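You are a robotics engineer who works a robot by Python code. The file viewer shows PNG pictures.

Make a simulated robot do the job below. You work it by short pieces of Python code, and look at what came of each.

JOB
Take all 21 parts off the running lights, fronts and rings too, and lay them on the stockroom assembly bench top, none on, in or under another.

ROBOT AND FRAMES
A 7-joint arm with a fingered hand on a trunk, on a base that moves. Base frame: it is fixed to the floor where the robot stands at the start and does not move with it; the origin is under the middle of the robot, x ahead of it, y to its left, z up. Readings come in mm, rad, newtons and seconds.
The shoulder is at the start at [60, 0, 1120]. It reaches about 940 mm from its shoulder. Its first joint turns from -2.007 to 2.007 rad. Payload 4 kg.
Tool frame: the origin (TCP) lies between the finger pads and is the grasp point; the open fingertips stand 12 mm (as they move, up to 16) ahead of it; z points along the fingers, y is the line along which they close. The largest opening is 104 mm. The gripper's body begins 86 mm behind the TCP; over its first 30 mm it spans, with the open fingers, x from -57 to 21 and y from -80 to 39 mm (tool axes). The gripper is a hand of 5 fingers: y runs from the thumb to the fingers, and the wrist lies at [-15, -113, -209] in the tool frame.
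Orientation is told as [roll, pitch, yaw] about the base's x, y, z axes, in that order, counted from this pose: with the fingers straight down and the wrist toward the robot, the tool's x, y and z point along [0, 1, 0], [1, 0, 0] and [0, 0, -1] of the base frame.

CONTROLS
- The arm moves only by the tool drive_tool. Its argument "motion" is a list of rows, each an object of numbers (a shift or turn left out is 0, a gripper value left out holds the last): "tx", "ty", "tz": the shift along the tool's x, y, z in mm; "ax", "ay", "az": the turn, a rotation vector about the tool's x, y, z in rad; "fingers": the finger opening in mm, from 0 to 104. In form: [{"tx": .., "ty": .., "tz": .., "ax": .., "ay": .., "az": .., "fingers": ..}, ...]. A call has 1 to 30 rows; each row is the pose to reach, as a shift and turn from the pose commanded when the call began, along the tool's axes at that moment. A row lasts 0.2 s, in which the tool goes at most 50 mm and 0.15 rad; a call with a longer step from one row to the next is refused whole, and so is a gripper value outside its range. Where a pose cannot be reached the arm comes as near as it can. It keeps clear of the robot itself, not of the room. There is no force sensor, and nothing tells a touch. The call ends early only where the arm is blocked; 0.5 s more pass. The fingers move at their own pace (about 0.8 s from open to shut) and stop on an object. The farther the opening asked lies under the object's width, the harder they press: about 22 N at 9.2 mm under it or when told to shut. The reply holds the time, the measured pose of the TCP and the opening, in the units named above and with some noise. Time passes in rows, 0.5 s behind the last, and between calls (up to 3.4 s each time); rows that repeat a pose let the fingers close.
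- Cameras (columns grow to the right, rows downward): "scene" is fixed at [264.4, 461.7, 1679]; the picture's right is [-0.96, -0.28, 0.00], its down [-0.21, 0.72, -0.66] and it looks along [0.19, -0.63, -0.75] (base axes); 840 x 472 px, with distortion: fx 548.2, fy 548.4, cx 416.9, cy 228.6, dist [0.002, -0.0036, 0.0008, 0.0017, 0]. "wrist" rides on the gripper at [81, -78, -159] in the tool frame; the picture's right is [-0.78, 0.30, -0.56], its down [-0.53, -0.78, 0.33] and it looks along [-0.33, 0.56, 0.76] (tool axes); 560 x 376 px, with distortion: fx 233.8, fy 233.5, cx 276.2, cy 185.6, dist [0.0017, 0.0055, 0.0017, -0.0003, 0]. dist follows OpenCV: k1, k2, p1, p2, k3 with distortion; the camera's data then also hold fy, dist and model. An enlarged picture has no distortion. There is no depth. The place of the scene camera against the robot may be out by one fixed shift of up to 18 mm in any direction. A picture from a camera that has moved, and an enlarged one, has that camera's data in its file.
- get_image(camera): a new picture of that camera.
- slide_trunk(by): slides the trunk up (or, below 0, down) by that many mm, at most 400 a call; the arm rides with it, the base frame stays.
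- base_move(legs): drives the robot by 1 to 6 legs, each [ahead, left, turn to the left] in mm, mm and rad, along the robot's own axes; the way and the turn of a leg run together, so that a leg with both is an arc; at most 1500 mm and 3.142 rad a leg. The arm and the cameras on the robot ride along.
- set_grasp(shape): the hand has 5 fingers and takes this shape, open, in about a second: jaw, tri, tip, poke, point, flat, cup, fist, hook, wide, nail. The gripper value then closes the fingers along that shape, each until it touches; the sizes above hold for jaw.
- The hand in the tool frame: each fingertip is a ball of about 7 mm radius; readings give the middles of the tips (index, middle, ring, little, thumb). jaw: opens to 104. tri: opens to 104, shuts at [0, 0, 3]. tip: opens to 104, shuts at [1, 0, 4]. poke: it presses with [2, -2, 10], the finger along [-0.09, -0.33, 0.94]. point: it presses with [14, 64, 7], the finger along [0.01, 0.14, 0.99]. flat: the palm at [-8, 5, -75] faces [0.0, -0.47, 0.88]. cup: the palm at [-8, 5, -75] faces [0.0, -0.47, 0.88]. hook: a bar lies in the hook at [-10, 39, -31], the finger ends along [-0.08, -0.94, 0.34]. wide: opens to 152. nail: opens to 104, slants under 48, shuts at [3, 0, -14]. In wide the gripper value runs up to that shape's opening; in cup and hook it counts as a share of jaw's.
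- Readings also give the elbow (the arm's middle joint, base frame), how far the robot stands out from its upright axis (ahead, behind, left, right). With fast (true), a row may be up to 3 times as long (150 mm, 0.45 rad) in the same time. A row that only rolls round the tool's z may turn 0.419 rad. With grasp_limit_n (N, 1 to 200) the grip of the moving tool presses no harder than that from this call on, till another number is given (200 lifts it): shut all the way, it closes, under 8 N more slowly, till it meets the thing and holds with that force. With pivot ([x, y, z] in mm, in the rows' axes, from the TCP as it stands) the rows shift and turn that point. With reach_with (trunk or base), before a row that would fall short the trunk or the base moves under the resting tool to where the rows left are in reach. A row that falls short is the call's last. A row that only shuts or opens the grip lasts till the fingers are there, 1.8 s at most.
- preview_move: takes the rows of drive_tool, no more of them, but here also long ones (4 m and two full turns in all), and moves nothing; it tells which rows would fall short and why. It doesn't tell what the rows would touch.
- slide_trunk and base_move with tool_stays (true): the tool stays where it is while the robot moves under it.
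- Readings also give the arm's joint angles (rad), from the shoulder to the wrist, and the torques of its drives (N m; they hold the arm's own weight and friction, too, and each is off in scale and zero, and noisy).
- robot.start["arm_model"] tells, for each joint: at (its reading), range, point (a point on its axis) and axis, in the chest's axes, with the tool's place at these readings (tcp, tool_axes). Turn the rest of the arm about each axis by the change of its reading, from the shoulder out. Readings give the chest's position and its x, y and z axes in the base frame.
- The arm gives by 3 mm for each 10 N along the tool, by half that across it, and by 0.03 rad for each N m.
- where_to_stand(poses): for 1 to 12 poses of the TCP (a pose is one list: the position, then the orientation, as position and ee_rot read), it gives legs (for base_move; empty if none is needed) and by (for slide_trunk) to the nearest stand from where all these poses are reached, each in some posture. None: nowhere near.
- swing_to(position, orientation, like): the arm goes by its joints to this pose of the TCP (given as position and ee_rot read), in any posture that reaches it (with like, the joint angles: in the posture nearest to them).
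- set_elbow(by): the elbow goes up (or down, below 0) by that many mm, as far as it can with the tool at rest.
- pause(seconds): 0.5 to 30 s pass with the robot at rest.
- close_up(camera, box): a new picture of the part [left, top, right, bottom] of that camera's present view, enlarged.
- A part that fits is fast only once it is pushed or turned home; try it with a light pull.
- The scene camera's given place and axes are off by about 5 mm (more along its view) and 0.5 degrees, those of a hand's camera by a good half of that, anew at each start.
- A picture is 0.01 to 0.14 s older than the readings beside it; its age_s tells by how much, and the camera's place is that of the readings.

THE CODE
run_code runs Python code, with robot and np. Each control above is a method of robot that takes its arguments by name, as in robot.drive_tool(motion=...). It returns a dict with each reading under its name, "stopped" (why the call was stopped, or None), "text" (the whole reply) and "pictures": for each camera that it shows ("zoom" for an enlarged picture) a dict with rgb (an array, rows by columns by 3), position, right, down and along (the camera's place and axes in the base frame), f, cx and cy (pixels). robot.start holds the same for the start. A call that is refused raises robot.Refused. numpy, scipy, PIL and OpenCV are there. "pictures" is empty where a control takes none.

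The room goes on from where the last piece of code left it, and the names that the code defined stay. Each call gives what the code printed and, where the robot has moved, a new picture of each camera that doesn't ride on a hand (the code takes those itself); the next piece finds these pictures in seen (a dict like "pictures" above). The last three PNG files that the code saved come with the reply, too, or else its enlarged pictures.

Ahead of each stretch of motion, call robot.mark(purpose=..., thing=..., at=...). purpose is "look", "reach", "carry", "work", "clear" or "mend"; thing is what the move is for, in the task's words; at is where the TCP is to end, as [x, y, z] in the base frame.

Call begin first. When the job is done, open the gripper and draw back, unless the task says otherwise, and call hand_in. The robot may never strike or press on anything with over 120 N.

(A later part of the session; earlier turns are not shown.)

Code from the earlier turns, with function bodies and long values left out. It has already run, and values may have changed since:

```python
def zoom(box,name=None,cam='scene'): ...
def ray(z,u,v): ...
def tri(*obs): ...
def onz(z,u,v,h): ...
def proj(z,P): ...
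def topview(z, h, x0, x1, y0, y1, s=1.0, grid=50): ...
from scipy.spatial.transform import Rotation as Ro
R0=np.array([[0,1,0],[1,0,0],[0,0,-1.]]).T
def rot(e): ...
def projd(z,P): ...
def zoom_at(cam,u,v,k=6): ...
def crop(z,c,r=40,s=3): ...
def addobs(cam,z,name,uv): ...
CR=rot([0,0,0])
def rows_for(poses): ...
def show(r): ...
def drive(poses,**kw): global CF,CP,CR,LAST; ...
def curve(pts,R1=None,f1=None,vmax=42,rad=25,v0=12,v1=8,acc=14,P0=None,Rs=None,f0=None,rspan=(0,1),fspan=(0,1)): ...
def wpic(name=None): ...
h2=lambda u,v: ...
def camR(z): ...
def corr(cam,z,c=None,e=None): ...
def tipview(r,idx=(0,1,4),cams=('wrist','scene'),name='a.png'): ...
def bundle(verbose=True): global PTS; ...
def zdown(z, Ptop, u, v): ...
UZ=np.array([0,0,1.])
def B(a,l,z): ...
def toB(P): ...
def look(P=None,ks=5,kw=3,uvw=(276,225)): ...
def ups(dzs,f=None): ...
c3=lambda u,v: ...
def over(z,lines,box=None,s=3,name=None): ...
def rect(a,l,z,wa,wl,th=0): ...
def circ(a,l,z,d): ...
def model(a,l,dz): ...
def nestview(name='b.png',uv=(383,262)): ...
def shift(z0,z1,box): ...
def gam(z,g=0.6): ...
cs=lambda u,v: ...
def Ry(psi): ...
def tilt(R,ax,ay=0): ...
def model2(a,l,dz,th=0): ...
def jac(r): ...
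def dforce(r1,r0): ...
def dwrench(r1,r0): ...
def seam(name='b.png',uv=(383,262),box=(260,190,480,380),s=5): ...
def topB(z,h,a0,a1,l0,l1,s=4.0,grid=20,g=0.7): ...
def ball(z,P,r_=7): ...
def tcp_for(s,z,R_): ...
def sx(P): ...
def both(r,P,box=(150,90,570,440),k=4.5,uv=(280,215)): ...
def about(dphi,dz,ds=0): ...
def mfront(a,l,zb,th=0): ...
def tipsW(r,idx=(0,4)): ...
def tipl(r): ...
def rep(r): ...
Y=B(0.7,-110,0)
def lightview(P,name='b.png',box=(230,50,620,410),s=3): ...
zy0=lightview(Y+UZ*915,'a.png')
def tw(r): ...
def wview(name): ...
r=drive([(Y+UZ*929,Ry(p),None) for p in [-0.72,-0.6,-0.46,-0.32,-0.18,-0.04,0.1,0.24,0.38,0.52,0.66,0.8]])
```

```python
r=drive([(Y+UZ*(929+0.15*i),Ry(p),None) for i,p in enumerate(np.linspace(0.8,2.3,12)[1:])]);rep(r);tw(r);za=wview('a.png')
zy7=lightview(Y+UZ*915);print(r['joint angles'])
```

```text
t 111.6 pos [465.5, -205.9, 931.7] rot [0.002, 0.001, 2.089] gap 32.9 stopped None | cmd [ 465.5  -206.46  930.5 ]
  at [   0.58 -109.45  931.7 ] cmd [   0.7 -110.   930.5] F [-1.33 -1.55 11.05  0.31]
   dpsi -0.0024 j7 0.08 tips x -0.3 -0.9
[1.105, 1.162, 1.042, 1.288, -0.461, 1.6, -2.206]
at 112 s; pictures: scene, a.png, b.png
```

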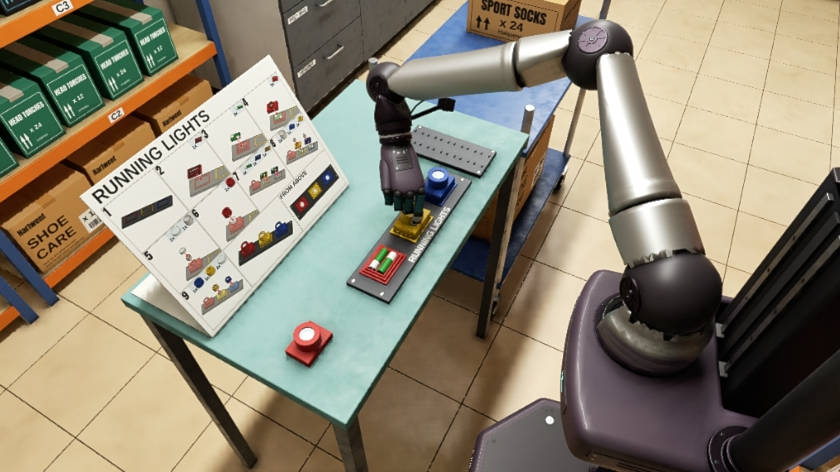

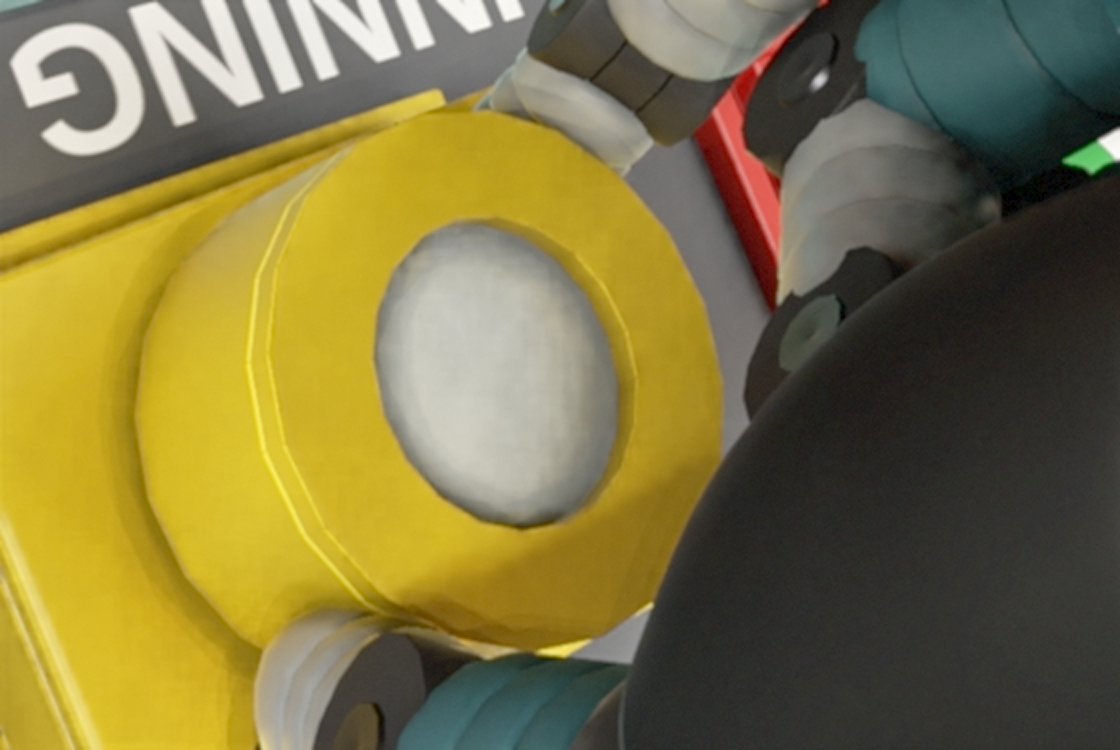

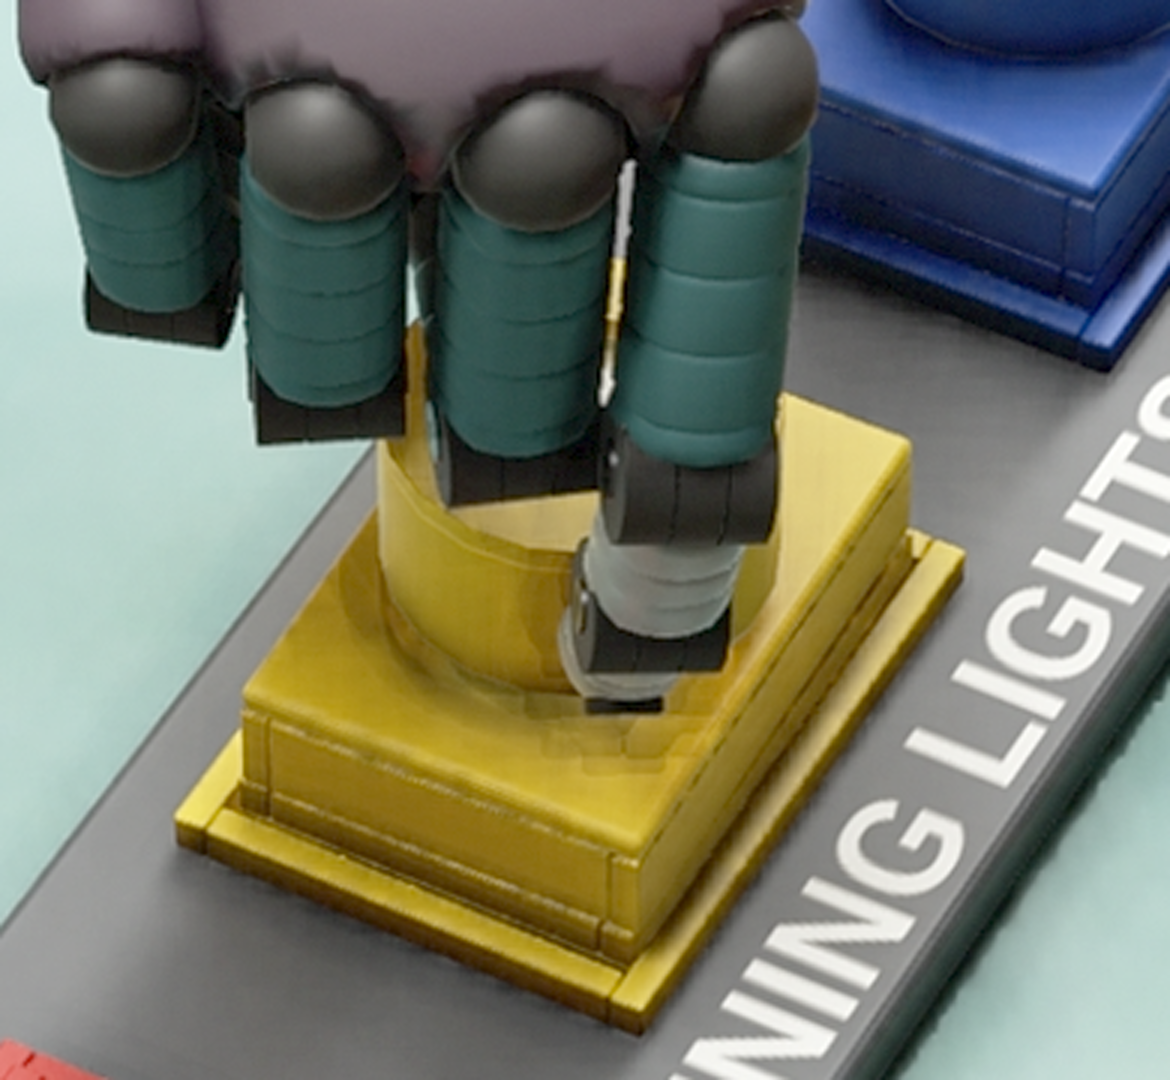

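```python
r=drive(ups([1.5,3]));rep(r);za=wview('a.png')
zy8=lightview(Y+UZ*915)
print('front',shift(zy7,zy8,(410,315,450,345)),'ring',shift(zy7,zy8,(352,215,405,275)),'back',shift(zy7,zy8,(420,357,445,372)))
```

```text
t 112.4 pos [465.5, -208.0, 932.9] rot [0.002, -0.003, 2.086] gap 32.9 stopped None | cmd [ 465.5  -206.46  933.5 ]
  at [   1.01 -111.51  932.9 ] cmd [   0.7 -110.   933.5] F [-1.17 -1.07 12.32  0.24]
front [-0.26 -4.86  0.94] ring [ 0.61 -5.48  0.93] back [-0.21  0.    0.75]
at 112 s; pictures: scene, a.png, b.png
```

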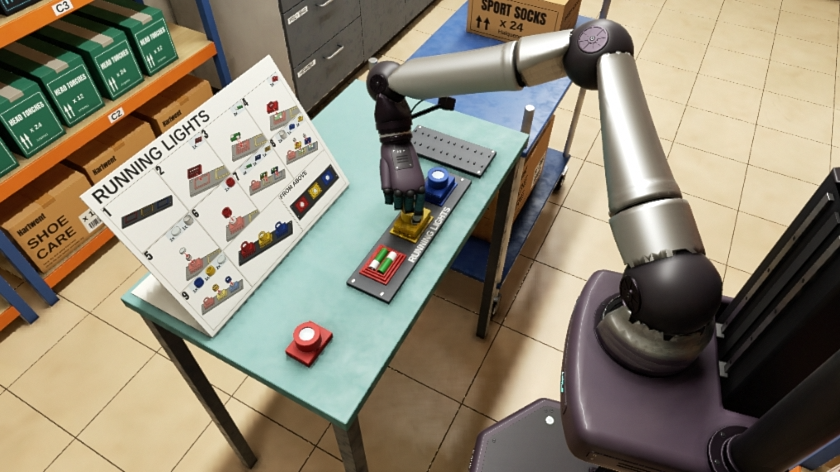

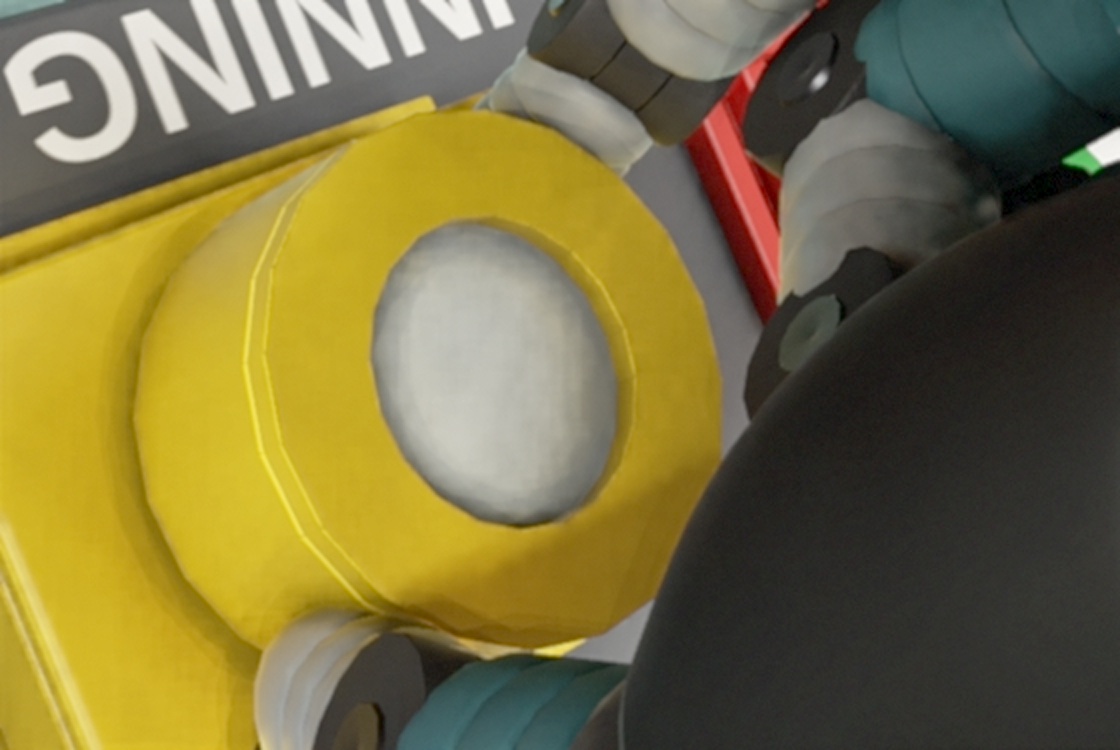

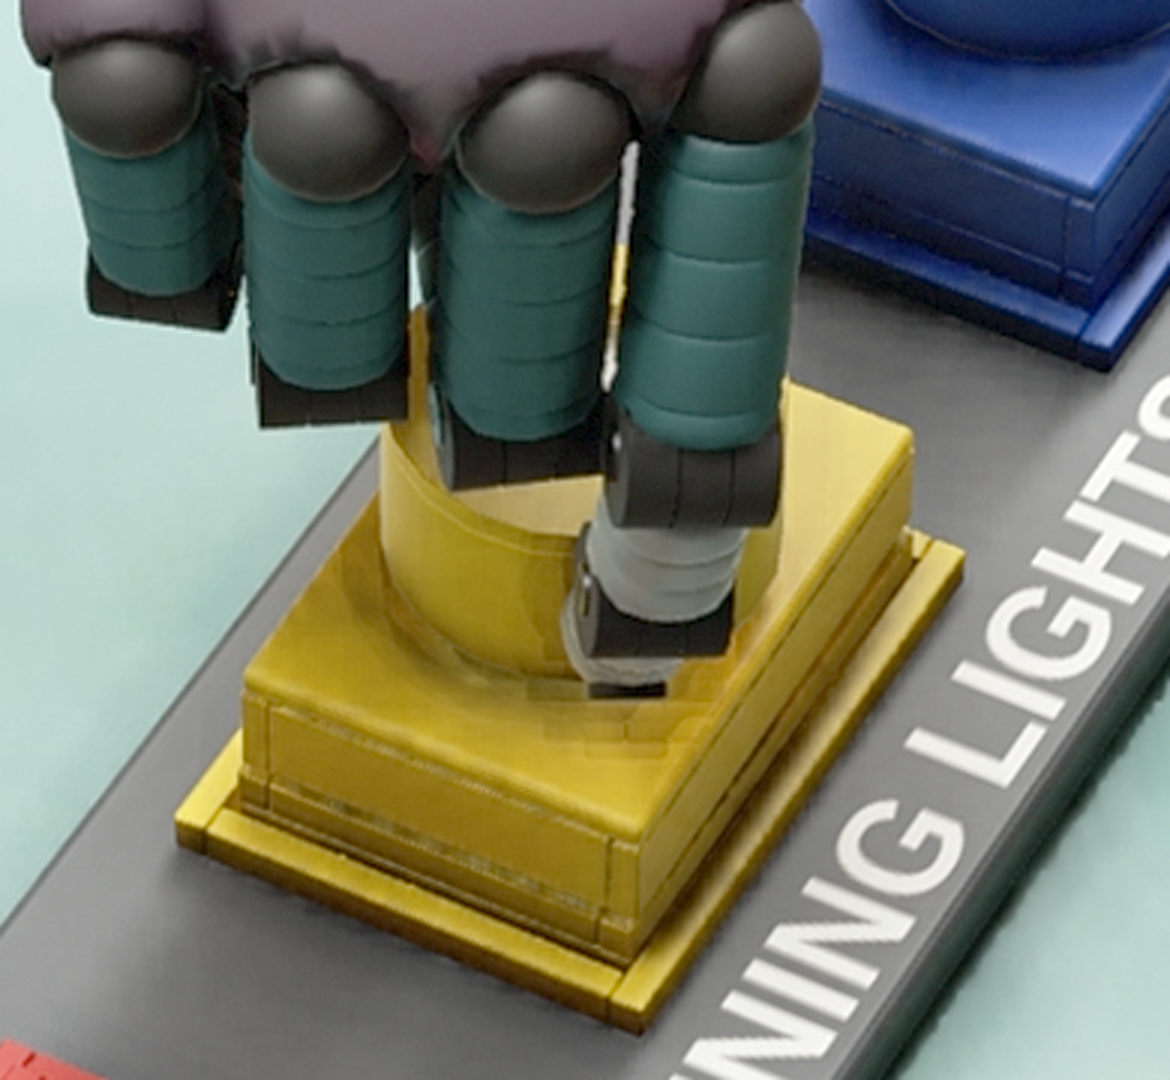

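```python
def spin(Pc,p0,p1,z0,z1,step=0.26,f=None):
    n=int(np.ceil(abs(p1-p0)/step))+1
    t=np.linspace(0,1,n+1)[1:];t=0.75*t+0.25*(3*t*t-2*t**3)
    return [(Pc+UZ*(z0+(z1-z0)*u),Ry(p0+(p1-p0)*u),f) for u in t]
def turn_rows(Pc,p0,p1,z0,z1,f=None):
    # pure rolls may be long; rows that also shift are limited to 0.15 rad
    return spin(Pc,p0,p1,z0,z1,0.26 if z0==z1 else 0.13,f)
r=drive([(Y+UZ*931.5,CR,None),(Y+UZ*930,CR,None),(Y+UZ*930,CR,56)])
r=drive(turn_rows(Y,2.3,-0.3,930,930))
zy9=lightview(Y+UZ*915,'a.png')
r=drive([(Y+UZ*930,CR,0),(Y+UZ*931.5,CR,None)]+turn_rows(Y,-0.3,1.0,931.5,931.5));tw(r);rep(r)
zy10=lightview(Y+UZ*915);za=wview('c.png')
```

```text
t 114.1 pos [465.1, -207.3, 930.2] rot [0.0, -0.001, 2.088] gap 57.5 stopped None | cmd [ 465.5  -206.46  930.  ]
t 117.1 pos [464.7, -207.1, 930.3] rot [-0.002, 0.002, -0.514] gap 57.4 stopped None | cmd [ 465.5  -206.46  930.  ]
t 120.0 pos [466.6, -207.7, 931.5] rot [0.0, -0.001, 0.791] gap 29.9 stopped None | cmd [ 465.5  -206.46  931.5 ]
   dpsi -0.0004 j7 0.07 tips x -1.4 6.5
  at [   2.03 -110.99  931.5 ] cmd [   0.7 -110.   931.5] F [-2.04  1.19  7.6   0.3 ]
at 120 s; pictures: scene, a.png, b.png, c.png
```

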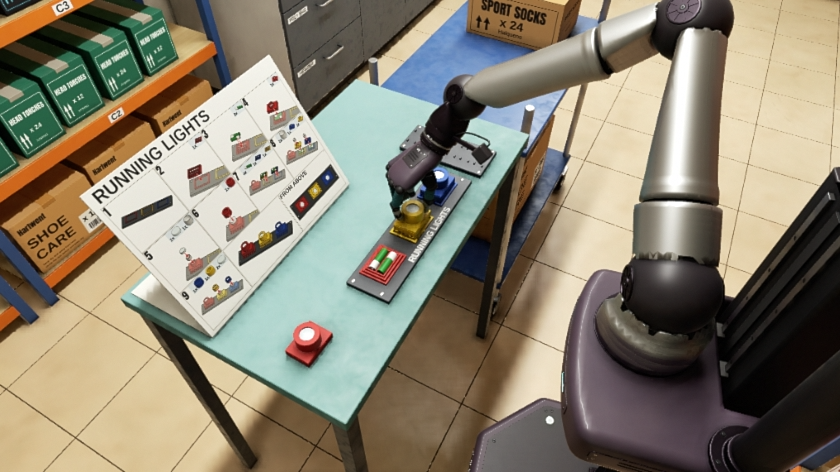

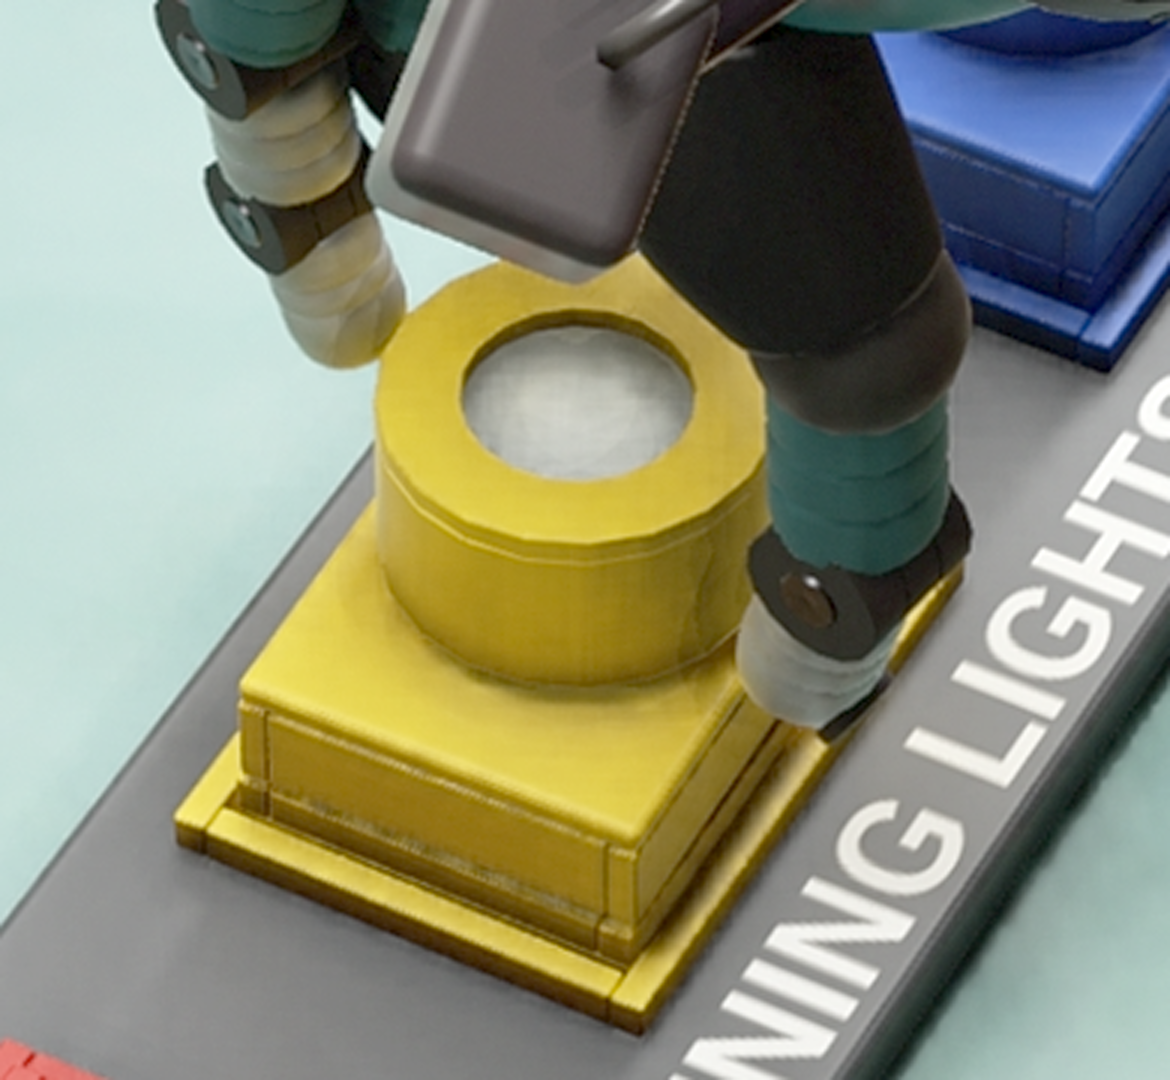

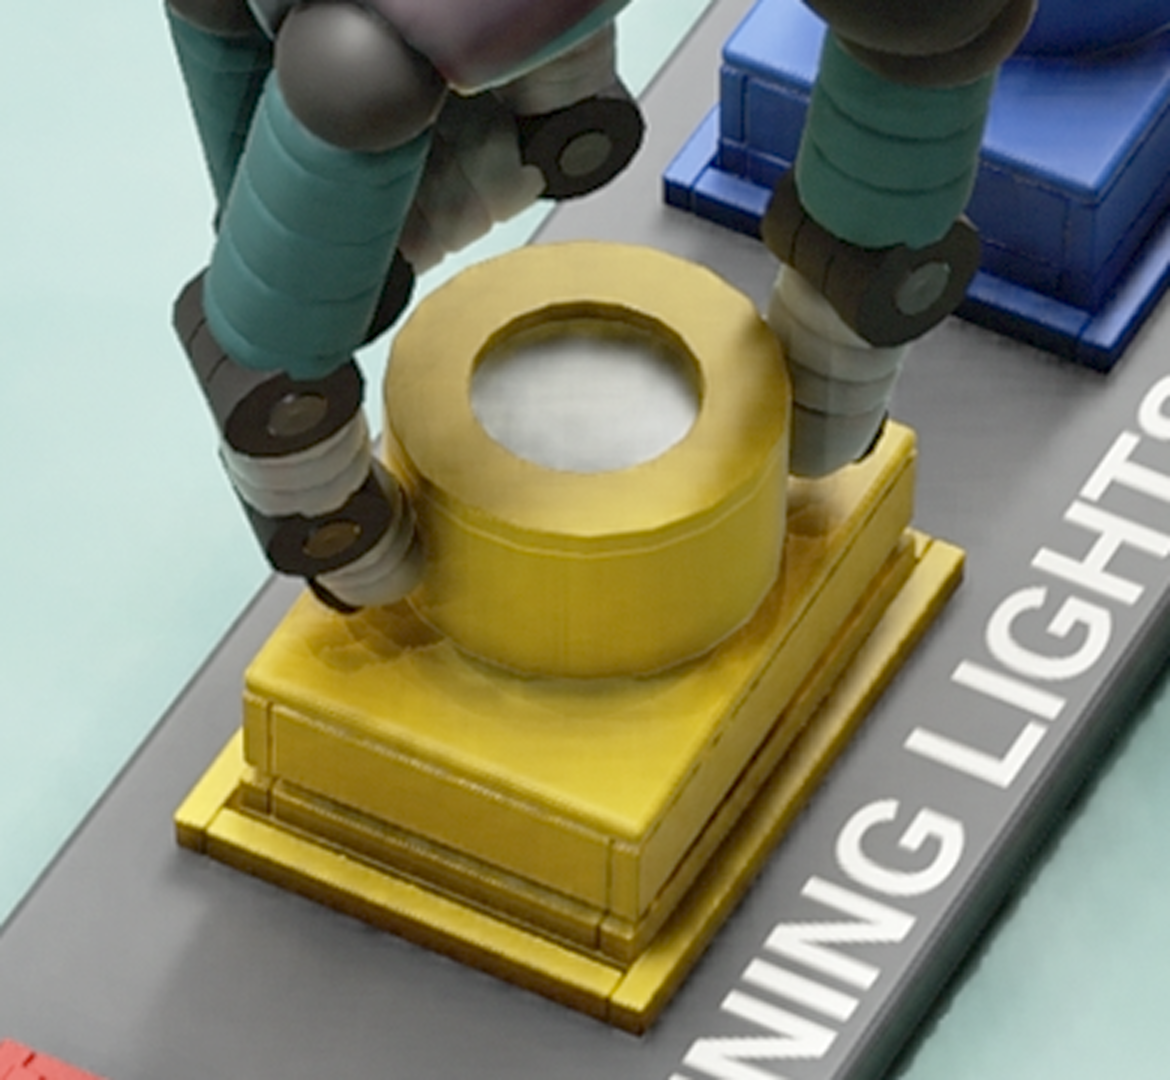

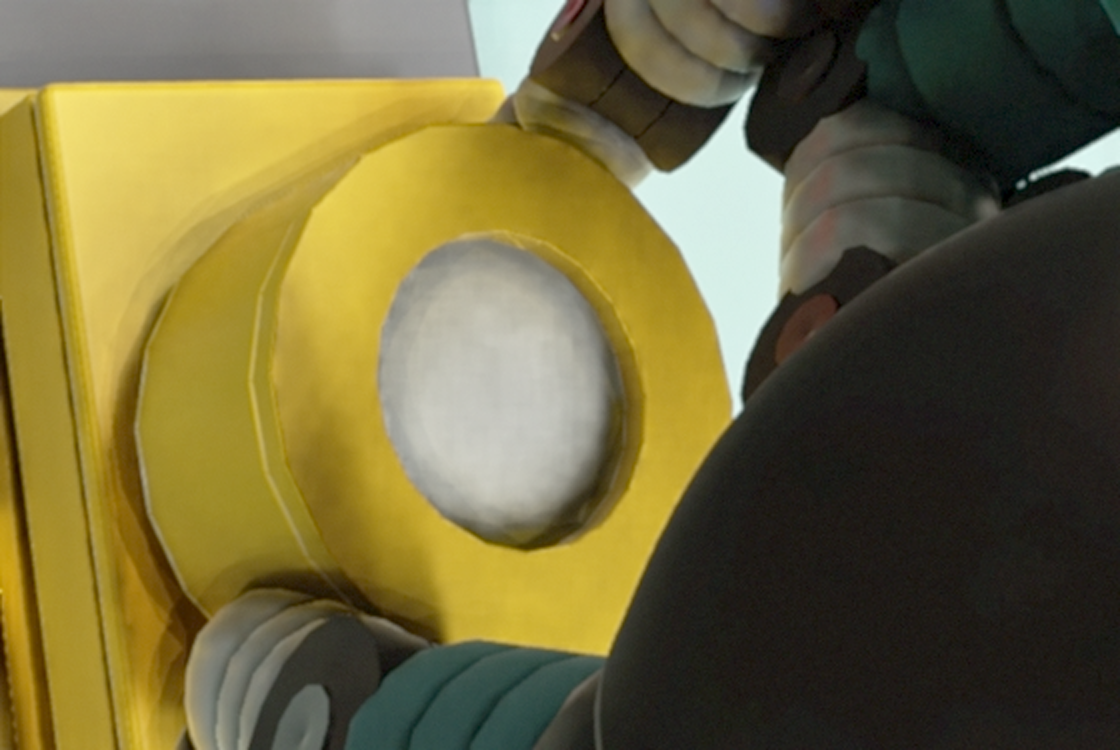

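```python
r=drive([(Y+UZ*931,CR,None)]+turn_rows(Y,1.0,2.4,931,931));tw(r);rep(r)
zy11=lightview(Y+UZ*915);za=wview('c.png')
```

```text
t 122.4 pos [466.7, -207.2, 931.2] rot [0.001, -0.007, 2.19] gap 30.5 stopped None | cmd [ 465.5  -206.46  931.  ]
   dpsi -0.0014 j7 0.03 tips x 1.2 0.3
  at [   2.02 -110.48  931.2 ] cmd [   0.7 -110.   931. ] F [ 1.19 -2.17 10.27  0.28]
at 122 s; pictures: scene, b.png, c.png
```

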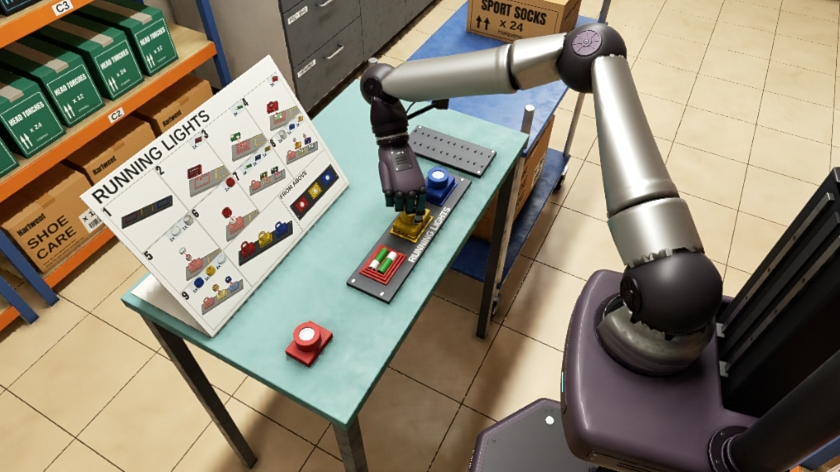

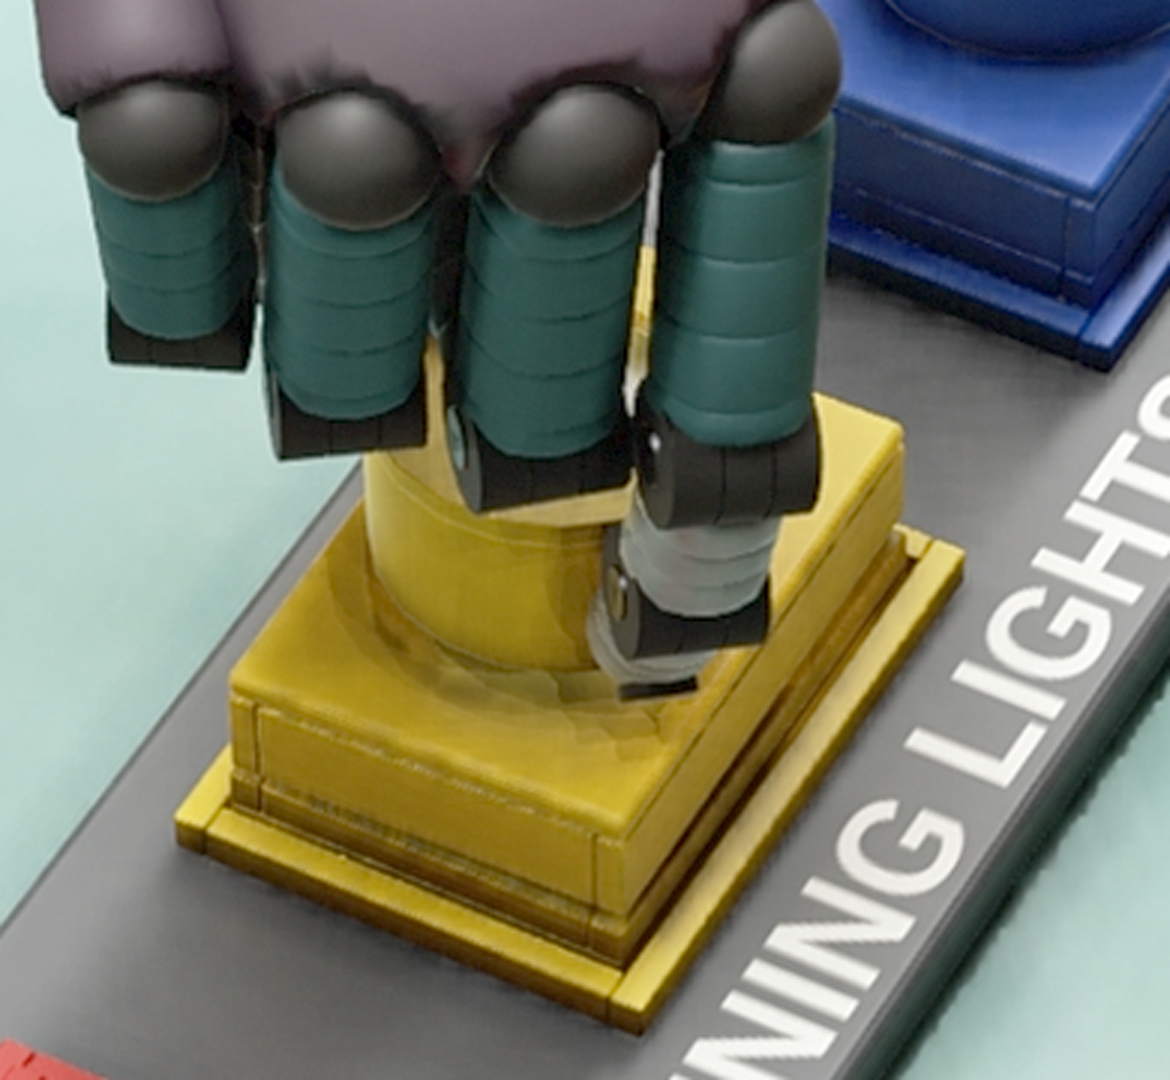

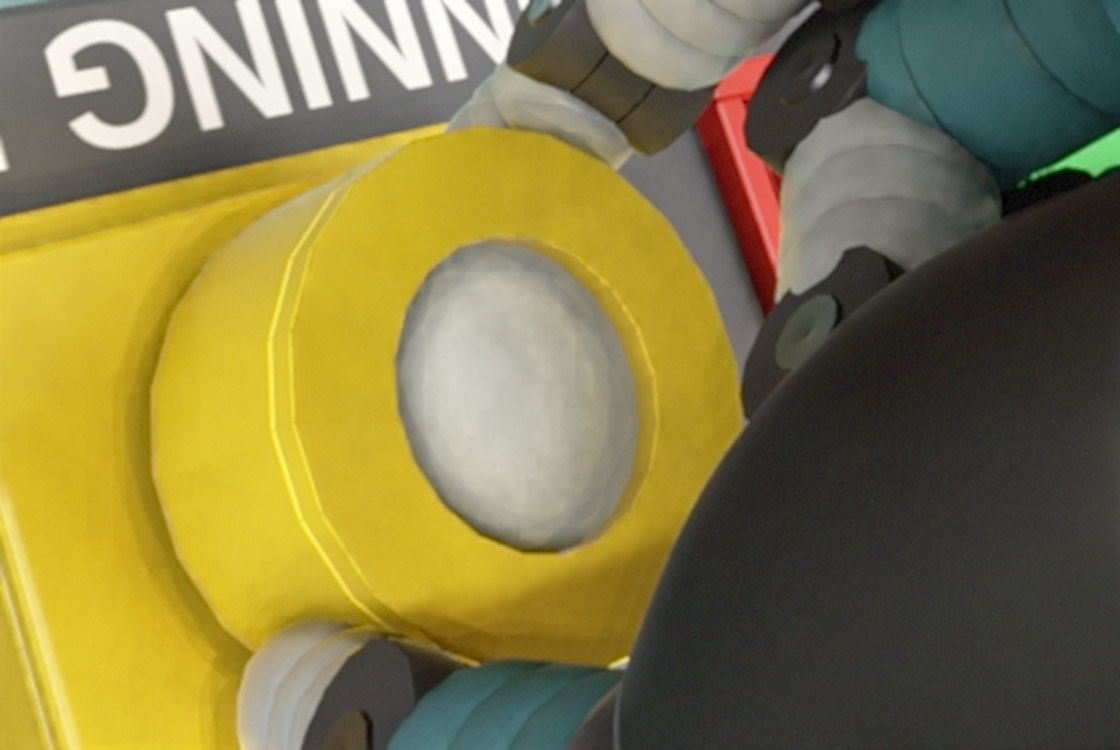

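```python
r=drive(ups([1.3,2.6]));rep(r);za=wview('a.png')
zy12=lightview(Y+UZ*915)
print('front',shift(zy11,zy12,(410,310,450,340)),'ring',shift(zy11,zy12,(348,215,405,270)),'back',shift(zy11,zy12,(420,357,445,372)))
```

```text
t 123.1 pos [465.8, -207.3, 932.6] rot [0.002, -0.006, 2.188] gap 30.5 stopped None | cmd [ 465.5  -206.46  933.6 ]
  at [   1.16 -110.76  932.6 ] cmd [   0.7 -110.   933.6] F [-0.13 -1.08 13.12  0.23]
front [-0.99 -4.28  0.9 ] ring [ 0.57 -4.37  0.9 ] back [ 0.04 -0.01  0.85]
at 123 s; pictures: scene, a.png, b.png
```

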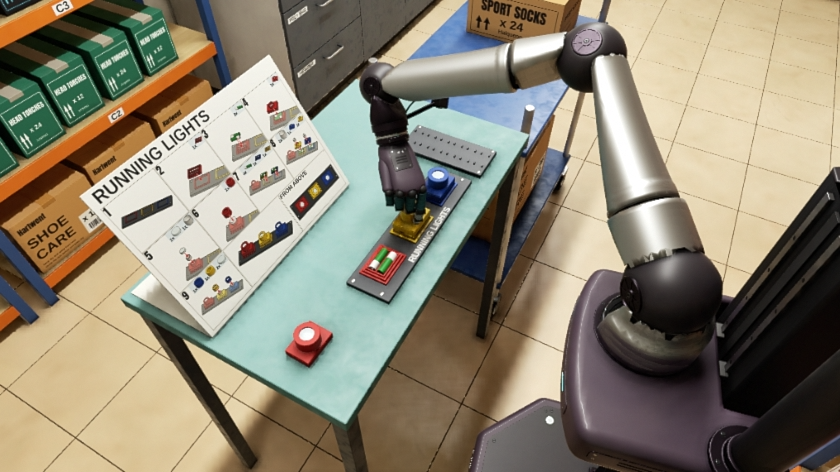

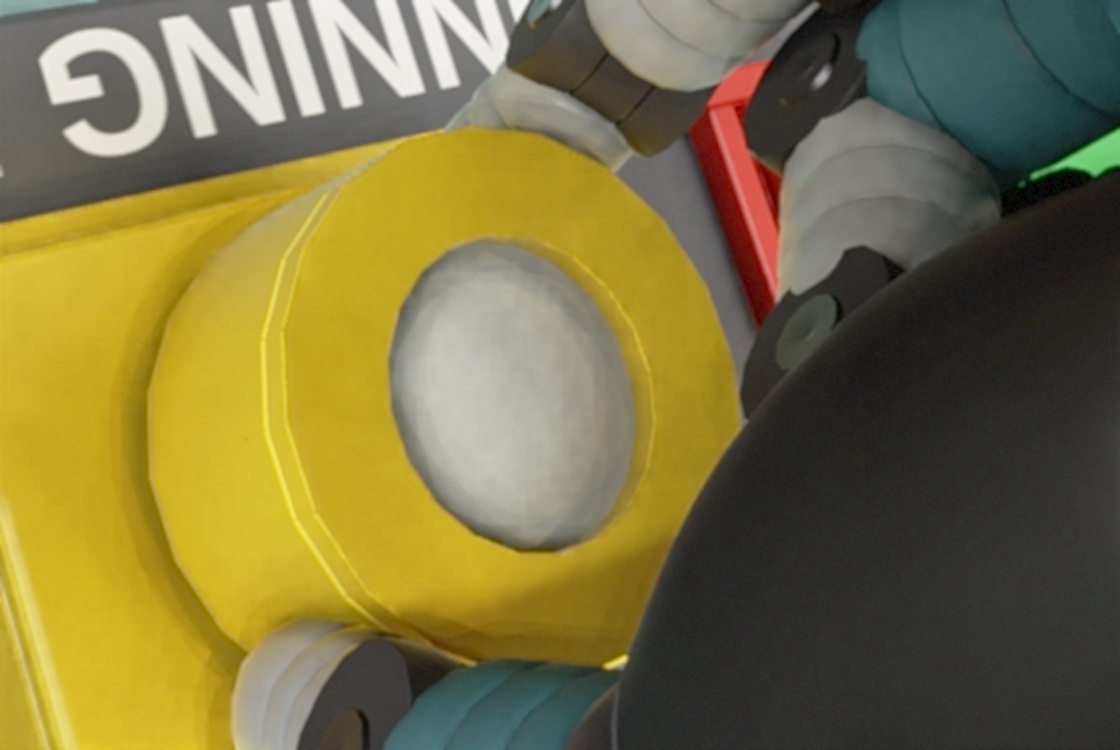

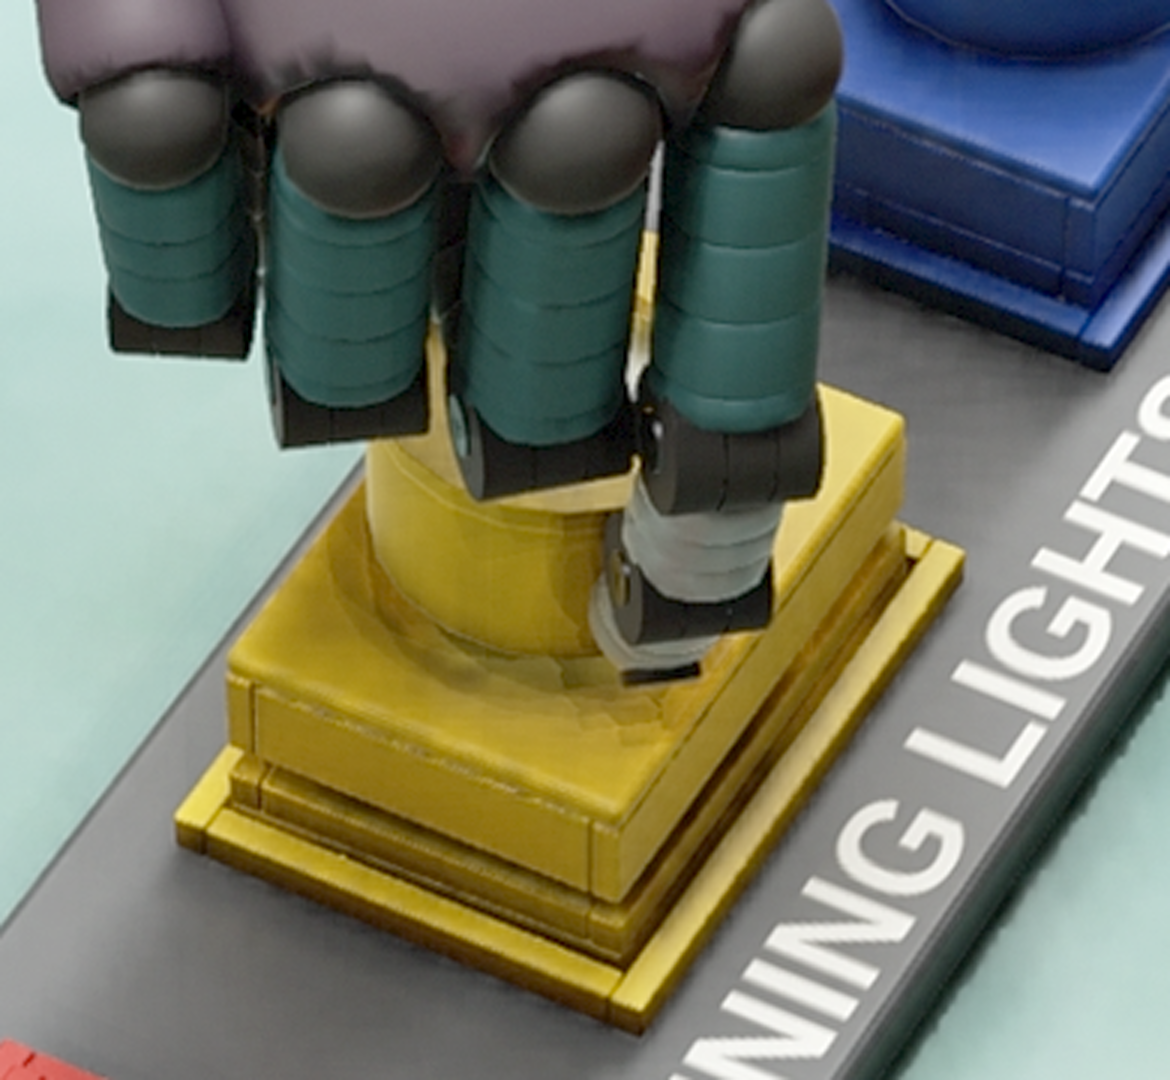

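```python
r=drive([(Y+UZ*931.5,CR,None),(Y+UZ*929.3,CR,None),(Y+UZ*929.3,CR,56)])
r=drive(turn_rows(Y,2.4,-0.3,929.3,929.3))
zy13=lightview(Y+UZ*915,'b.png')
z=corr('wrist',zoom_at('wrist',266,226,3.6));over(gam(z),model2(0.7,-110,2.2),None,2,'a.png')
np.set_printoptions(precision=2)
for nm,z0 in (('first return',zy9),('start',zy0)):
    print(nm,'ring',shift(z0,zy13,(350,185,470,245)),'hole',shift(z0,zy13,(378,160,468,218)),'near corner',shift(z0,zy13,(415,312,455,342)),'left corner',shift(z0,zy13,(302,262,335,292)))
```

```text
t 125.2 pos [466.4, -206.4, 928.5] rot [0.002, -0.006, 2.189] gap 56.6 stopped None | cmd [ 465.5  -206.46  929.3 ]
t 128.3 pos [466.1, -207.1, 930.4] rot [0.001, 0.0, -0.511] gap 56.5 stopped None | cmd [ 465.5  -206.46  929.3 ]
first return ring [-1.99 -0.16  0.89] hole [-2.38 -0.17  0.89] near corner [-5.48  1.8   0.95] left corner [-3.23 -0.38  0.82]
start ring [-0.35 -5.61  0.74] hole [-0.3  -5.41  0.76] near corner [ 1.16 -2.22  0.95] left corner [ 0.47 -1.15  0.93]
at 128 s; pictures: scene, b.png, a.png
```

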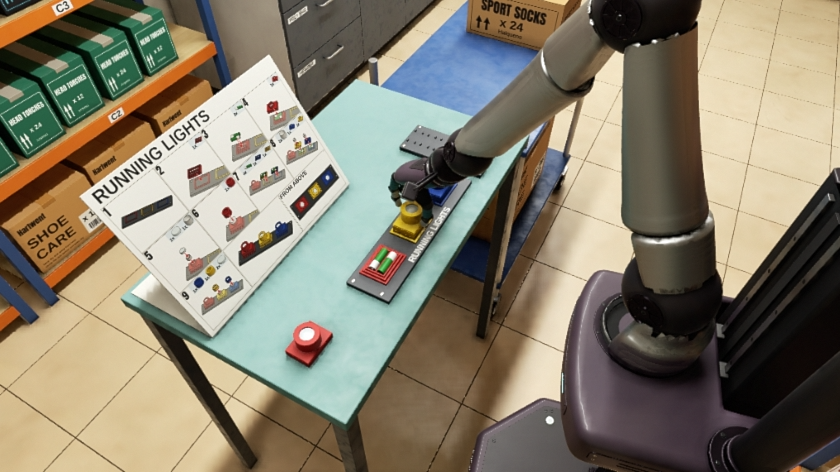

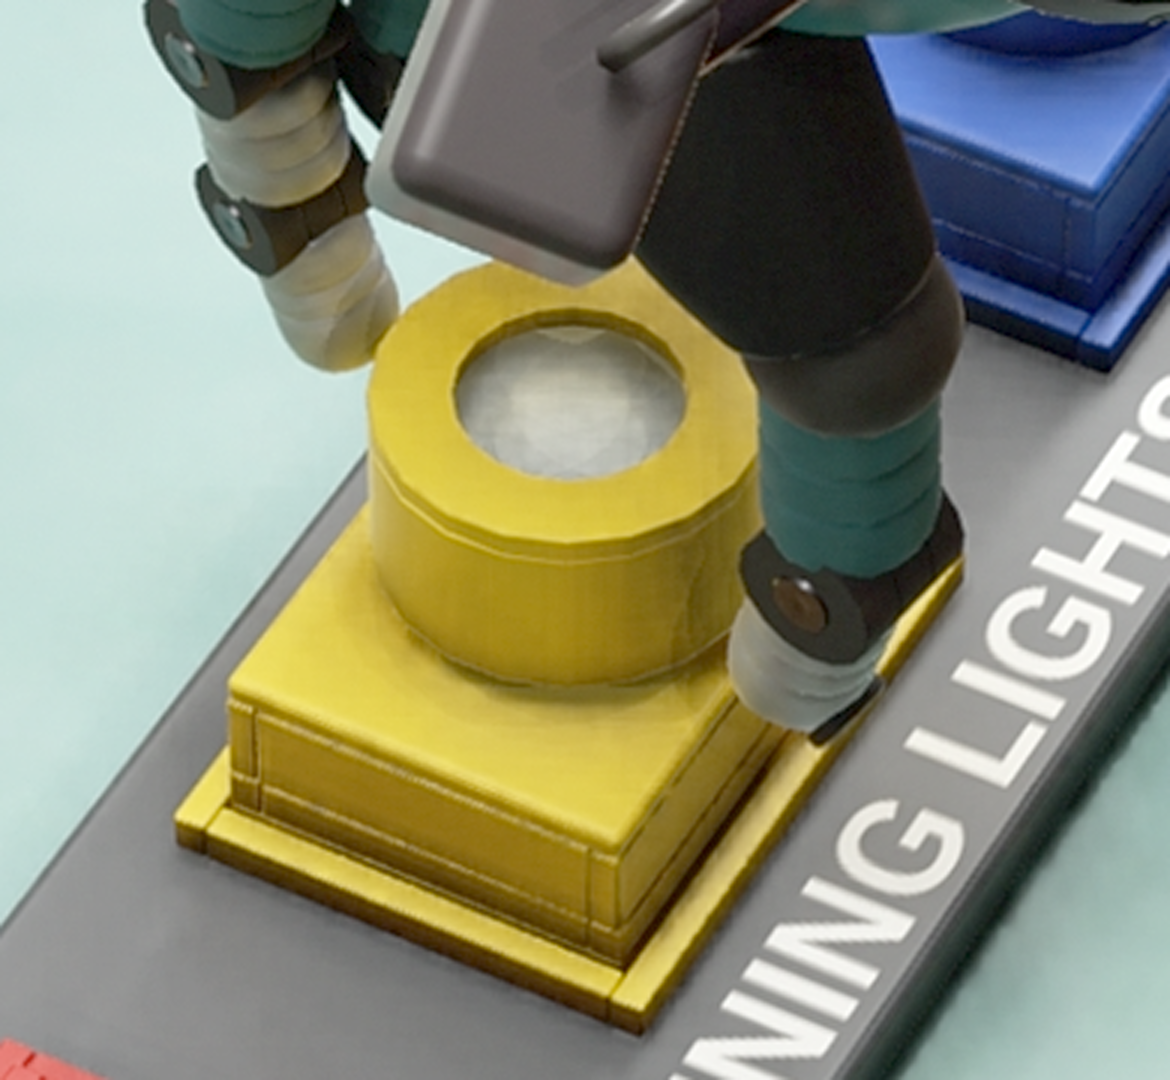

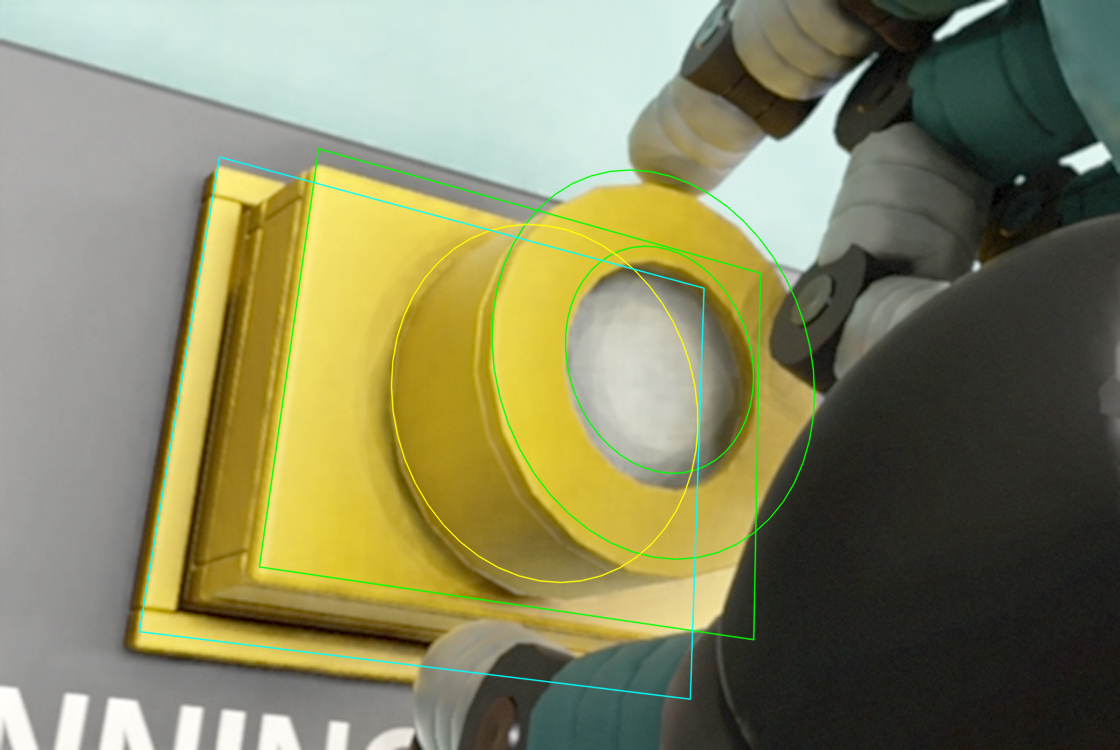

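```python
r=drive([(Y+UZ*931,CR,None),(Y+UZ*931,CR,0)]+turn_rows(Y,-0.3,1.05,931,931)+[(Y+UZ*931.7,Ry(1.15),None)]+turn_rows(Y,1.15,2.4,931.7,931.7));tw(r);rep(r)
zy14=lightview(Y+UZ*915,'a.png')
r=drive(ups([1.5,3]));rep(r)
zy15=lightview(Y+UZ*915)
print('front',shift(zy14,zy15,(410,310,450,340)),'ring',shift(zy14,zy15,(348,215,405,270)),'back',shift(zy14,zy15,(420,357,445,372)))
```

```text
t 132.7 pos [465.3, -206.7, 933.2] rot [-0.003, -0.004, 2.189] gap 32.2 stopped None | cmd [ 465.5  -206.46  931.7 ]
   dpsi -0.0024 j7 0.04 tips x -1.1 0.2
  at [   0.55 -110.28  933.2 ] cmd [   0.7 -110.   931.7] F [ 1.63 -2.32 11.12  0.26]
t 133.7 pos [465.5, -206.3, 934.5] rot [-0.001, -0.004, 2.189] gap 32.2 stopped None | cmd [ 465.5  -206.46  934.7 ]
  at [   0.66 -109.84  934.5 ] cmd [   0.7 -110.   934.7] F [ 0.62 -1.49 13.99  0.16]
front [-0.84 -2.52  0.93] ring [-1.7  -2.67  0.91] back [ 0.36 -0.32  0.87]
at 134 s; pictures: scene, a.png, b.png
```

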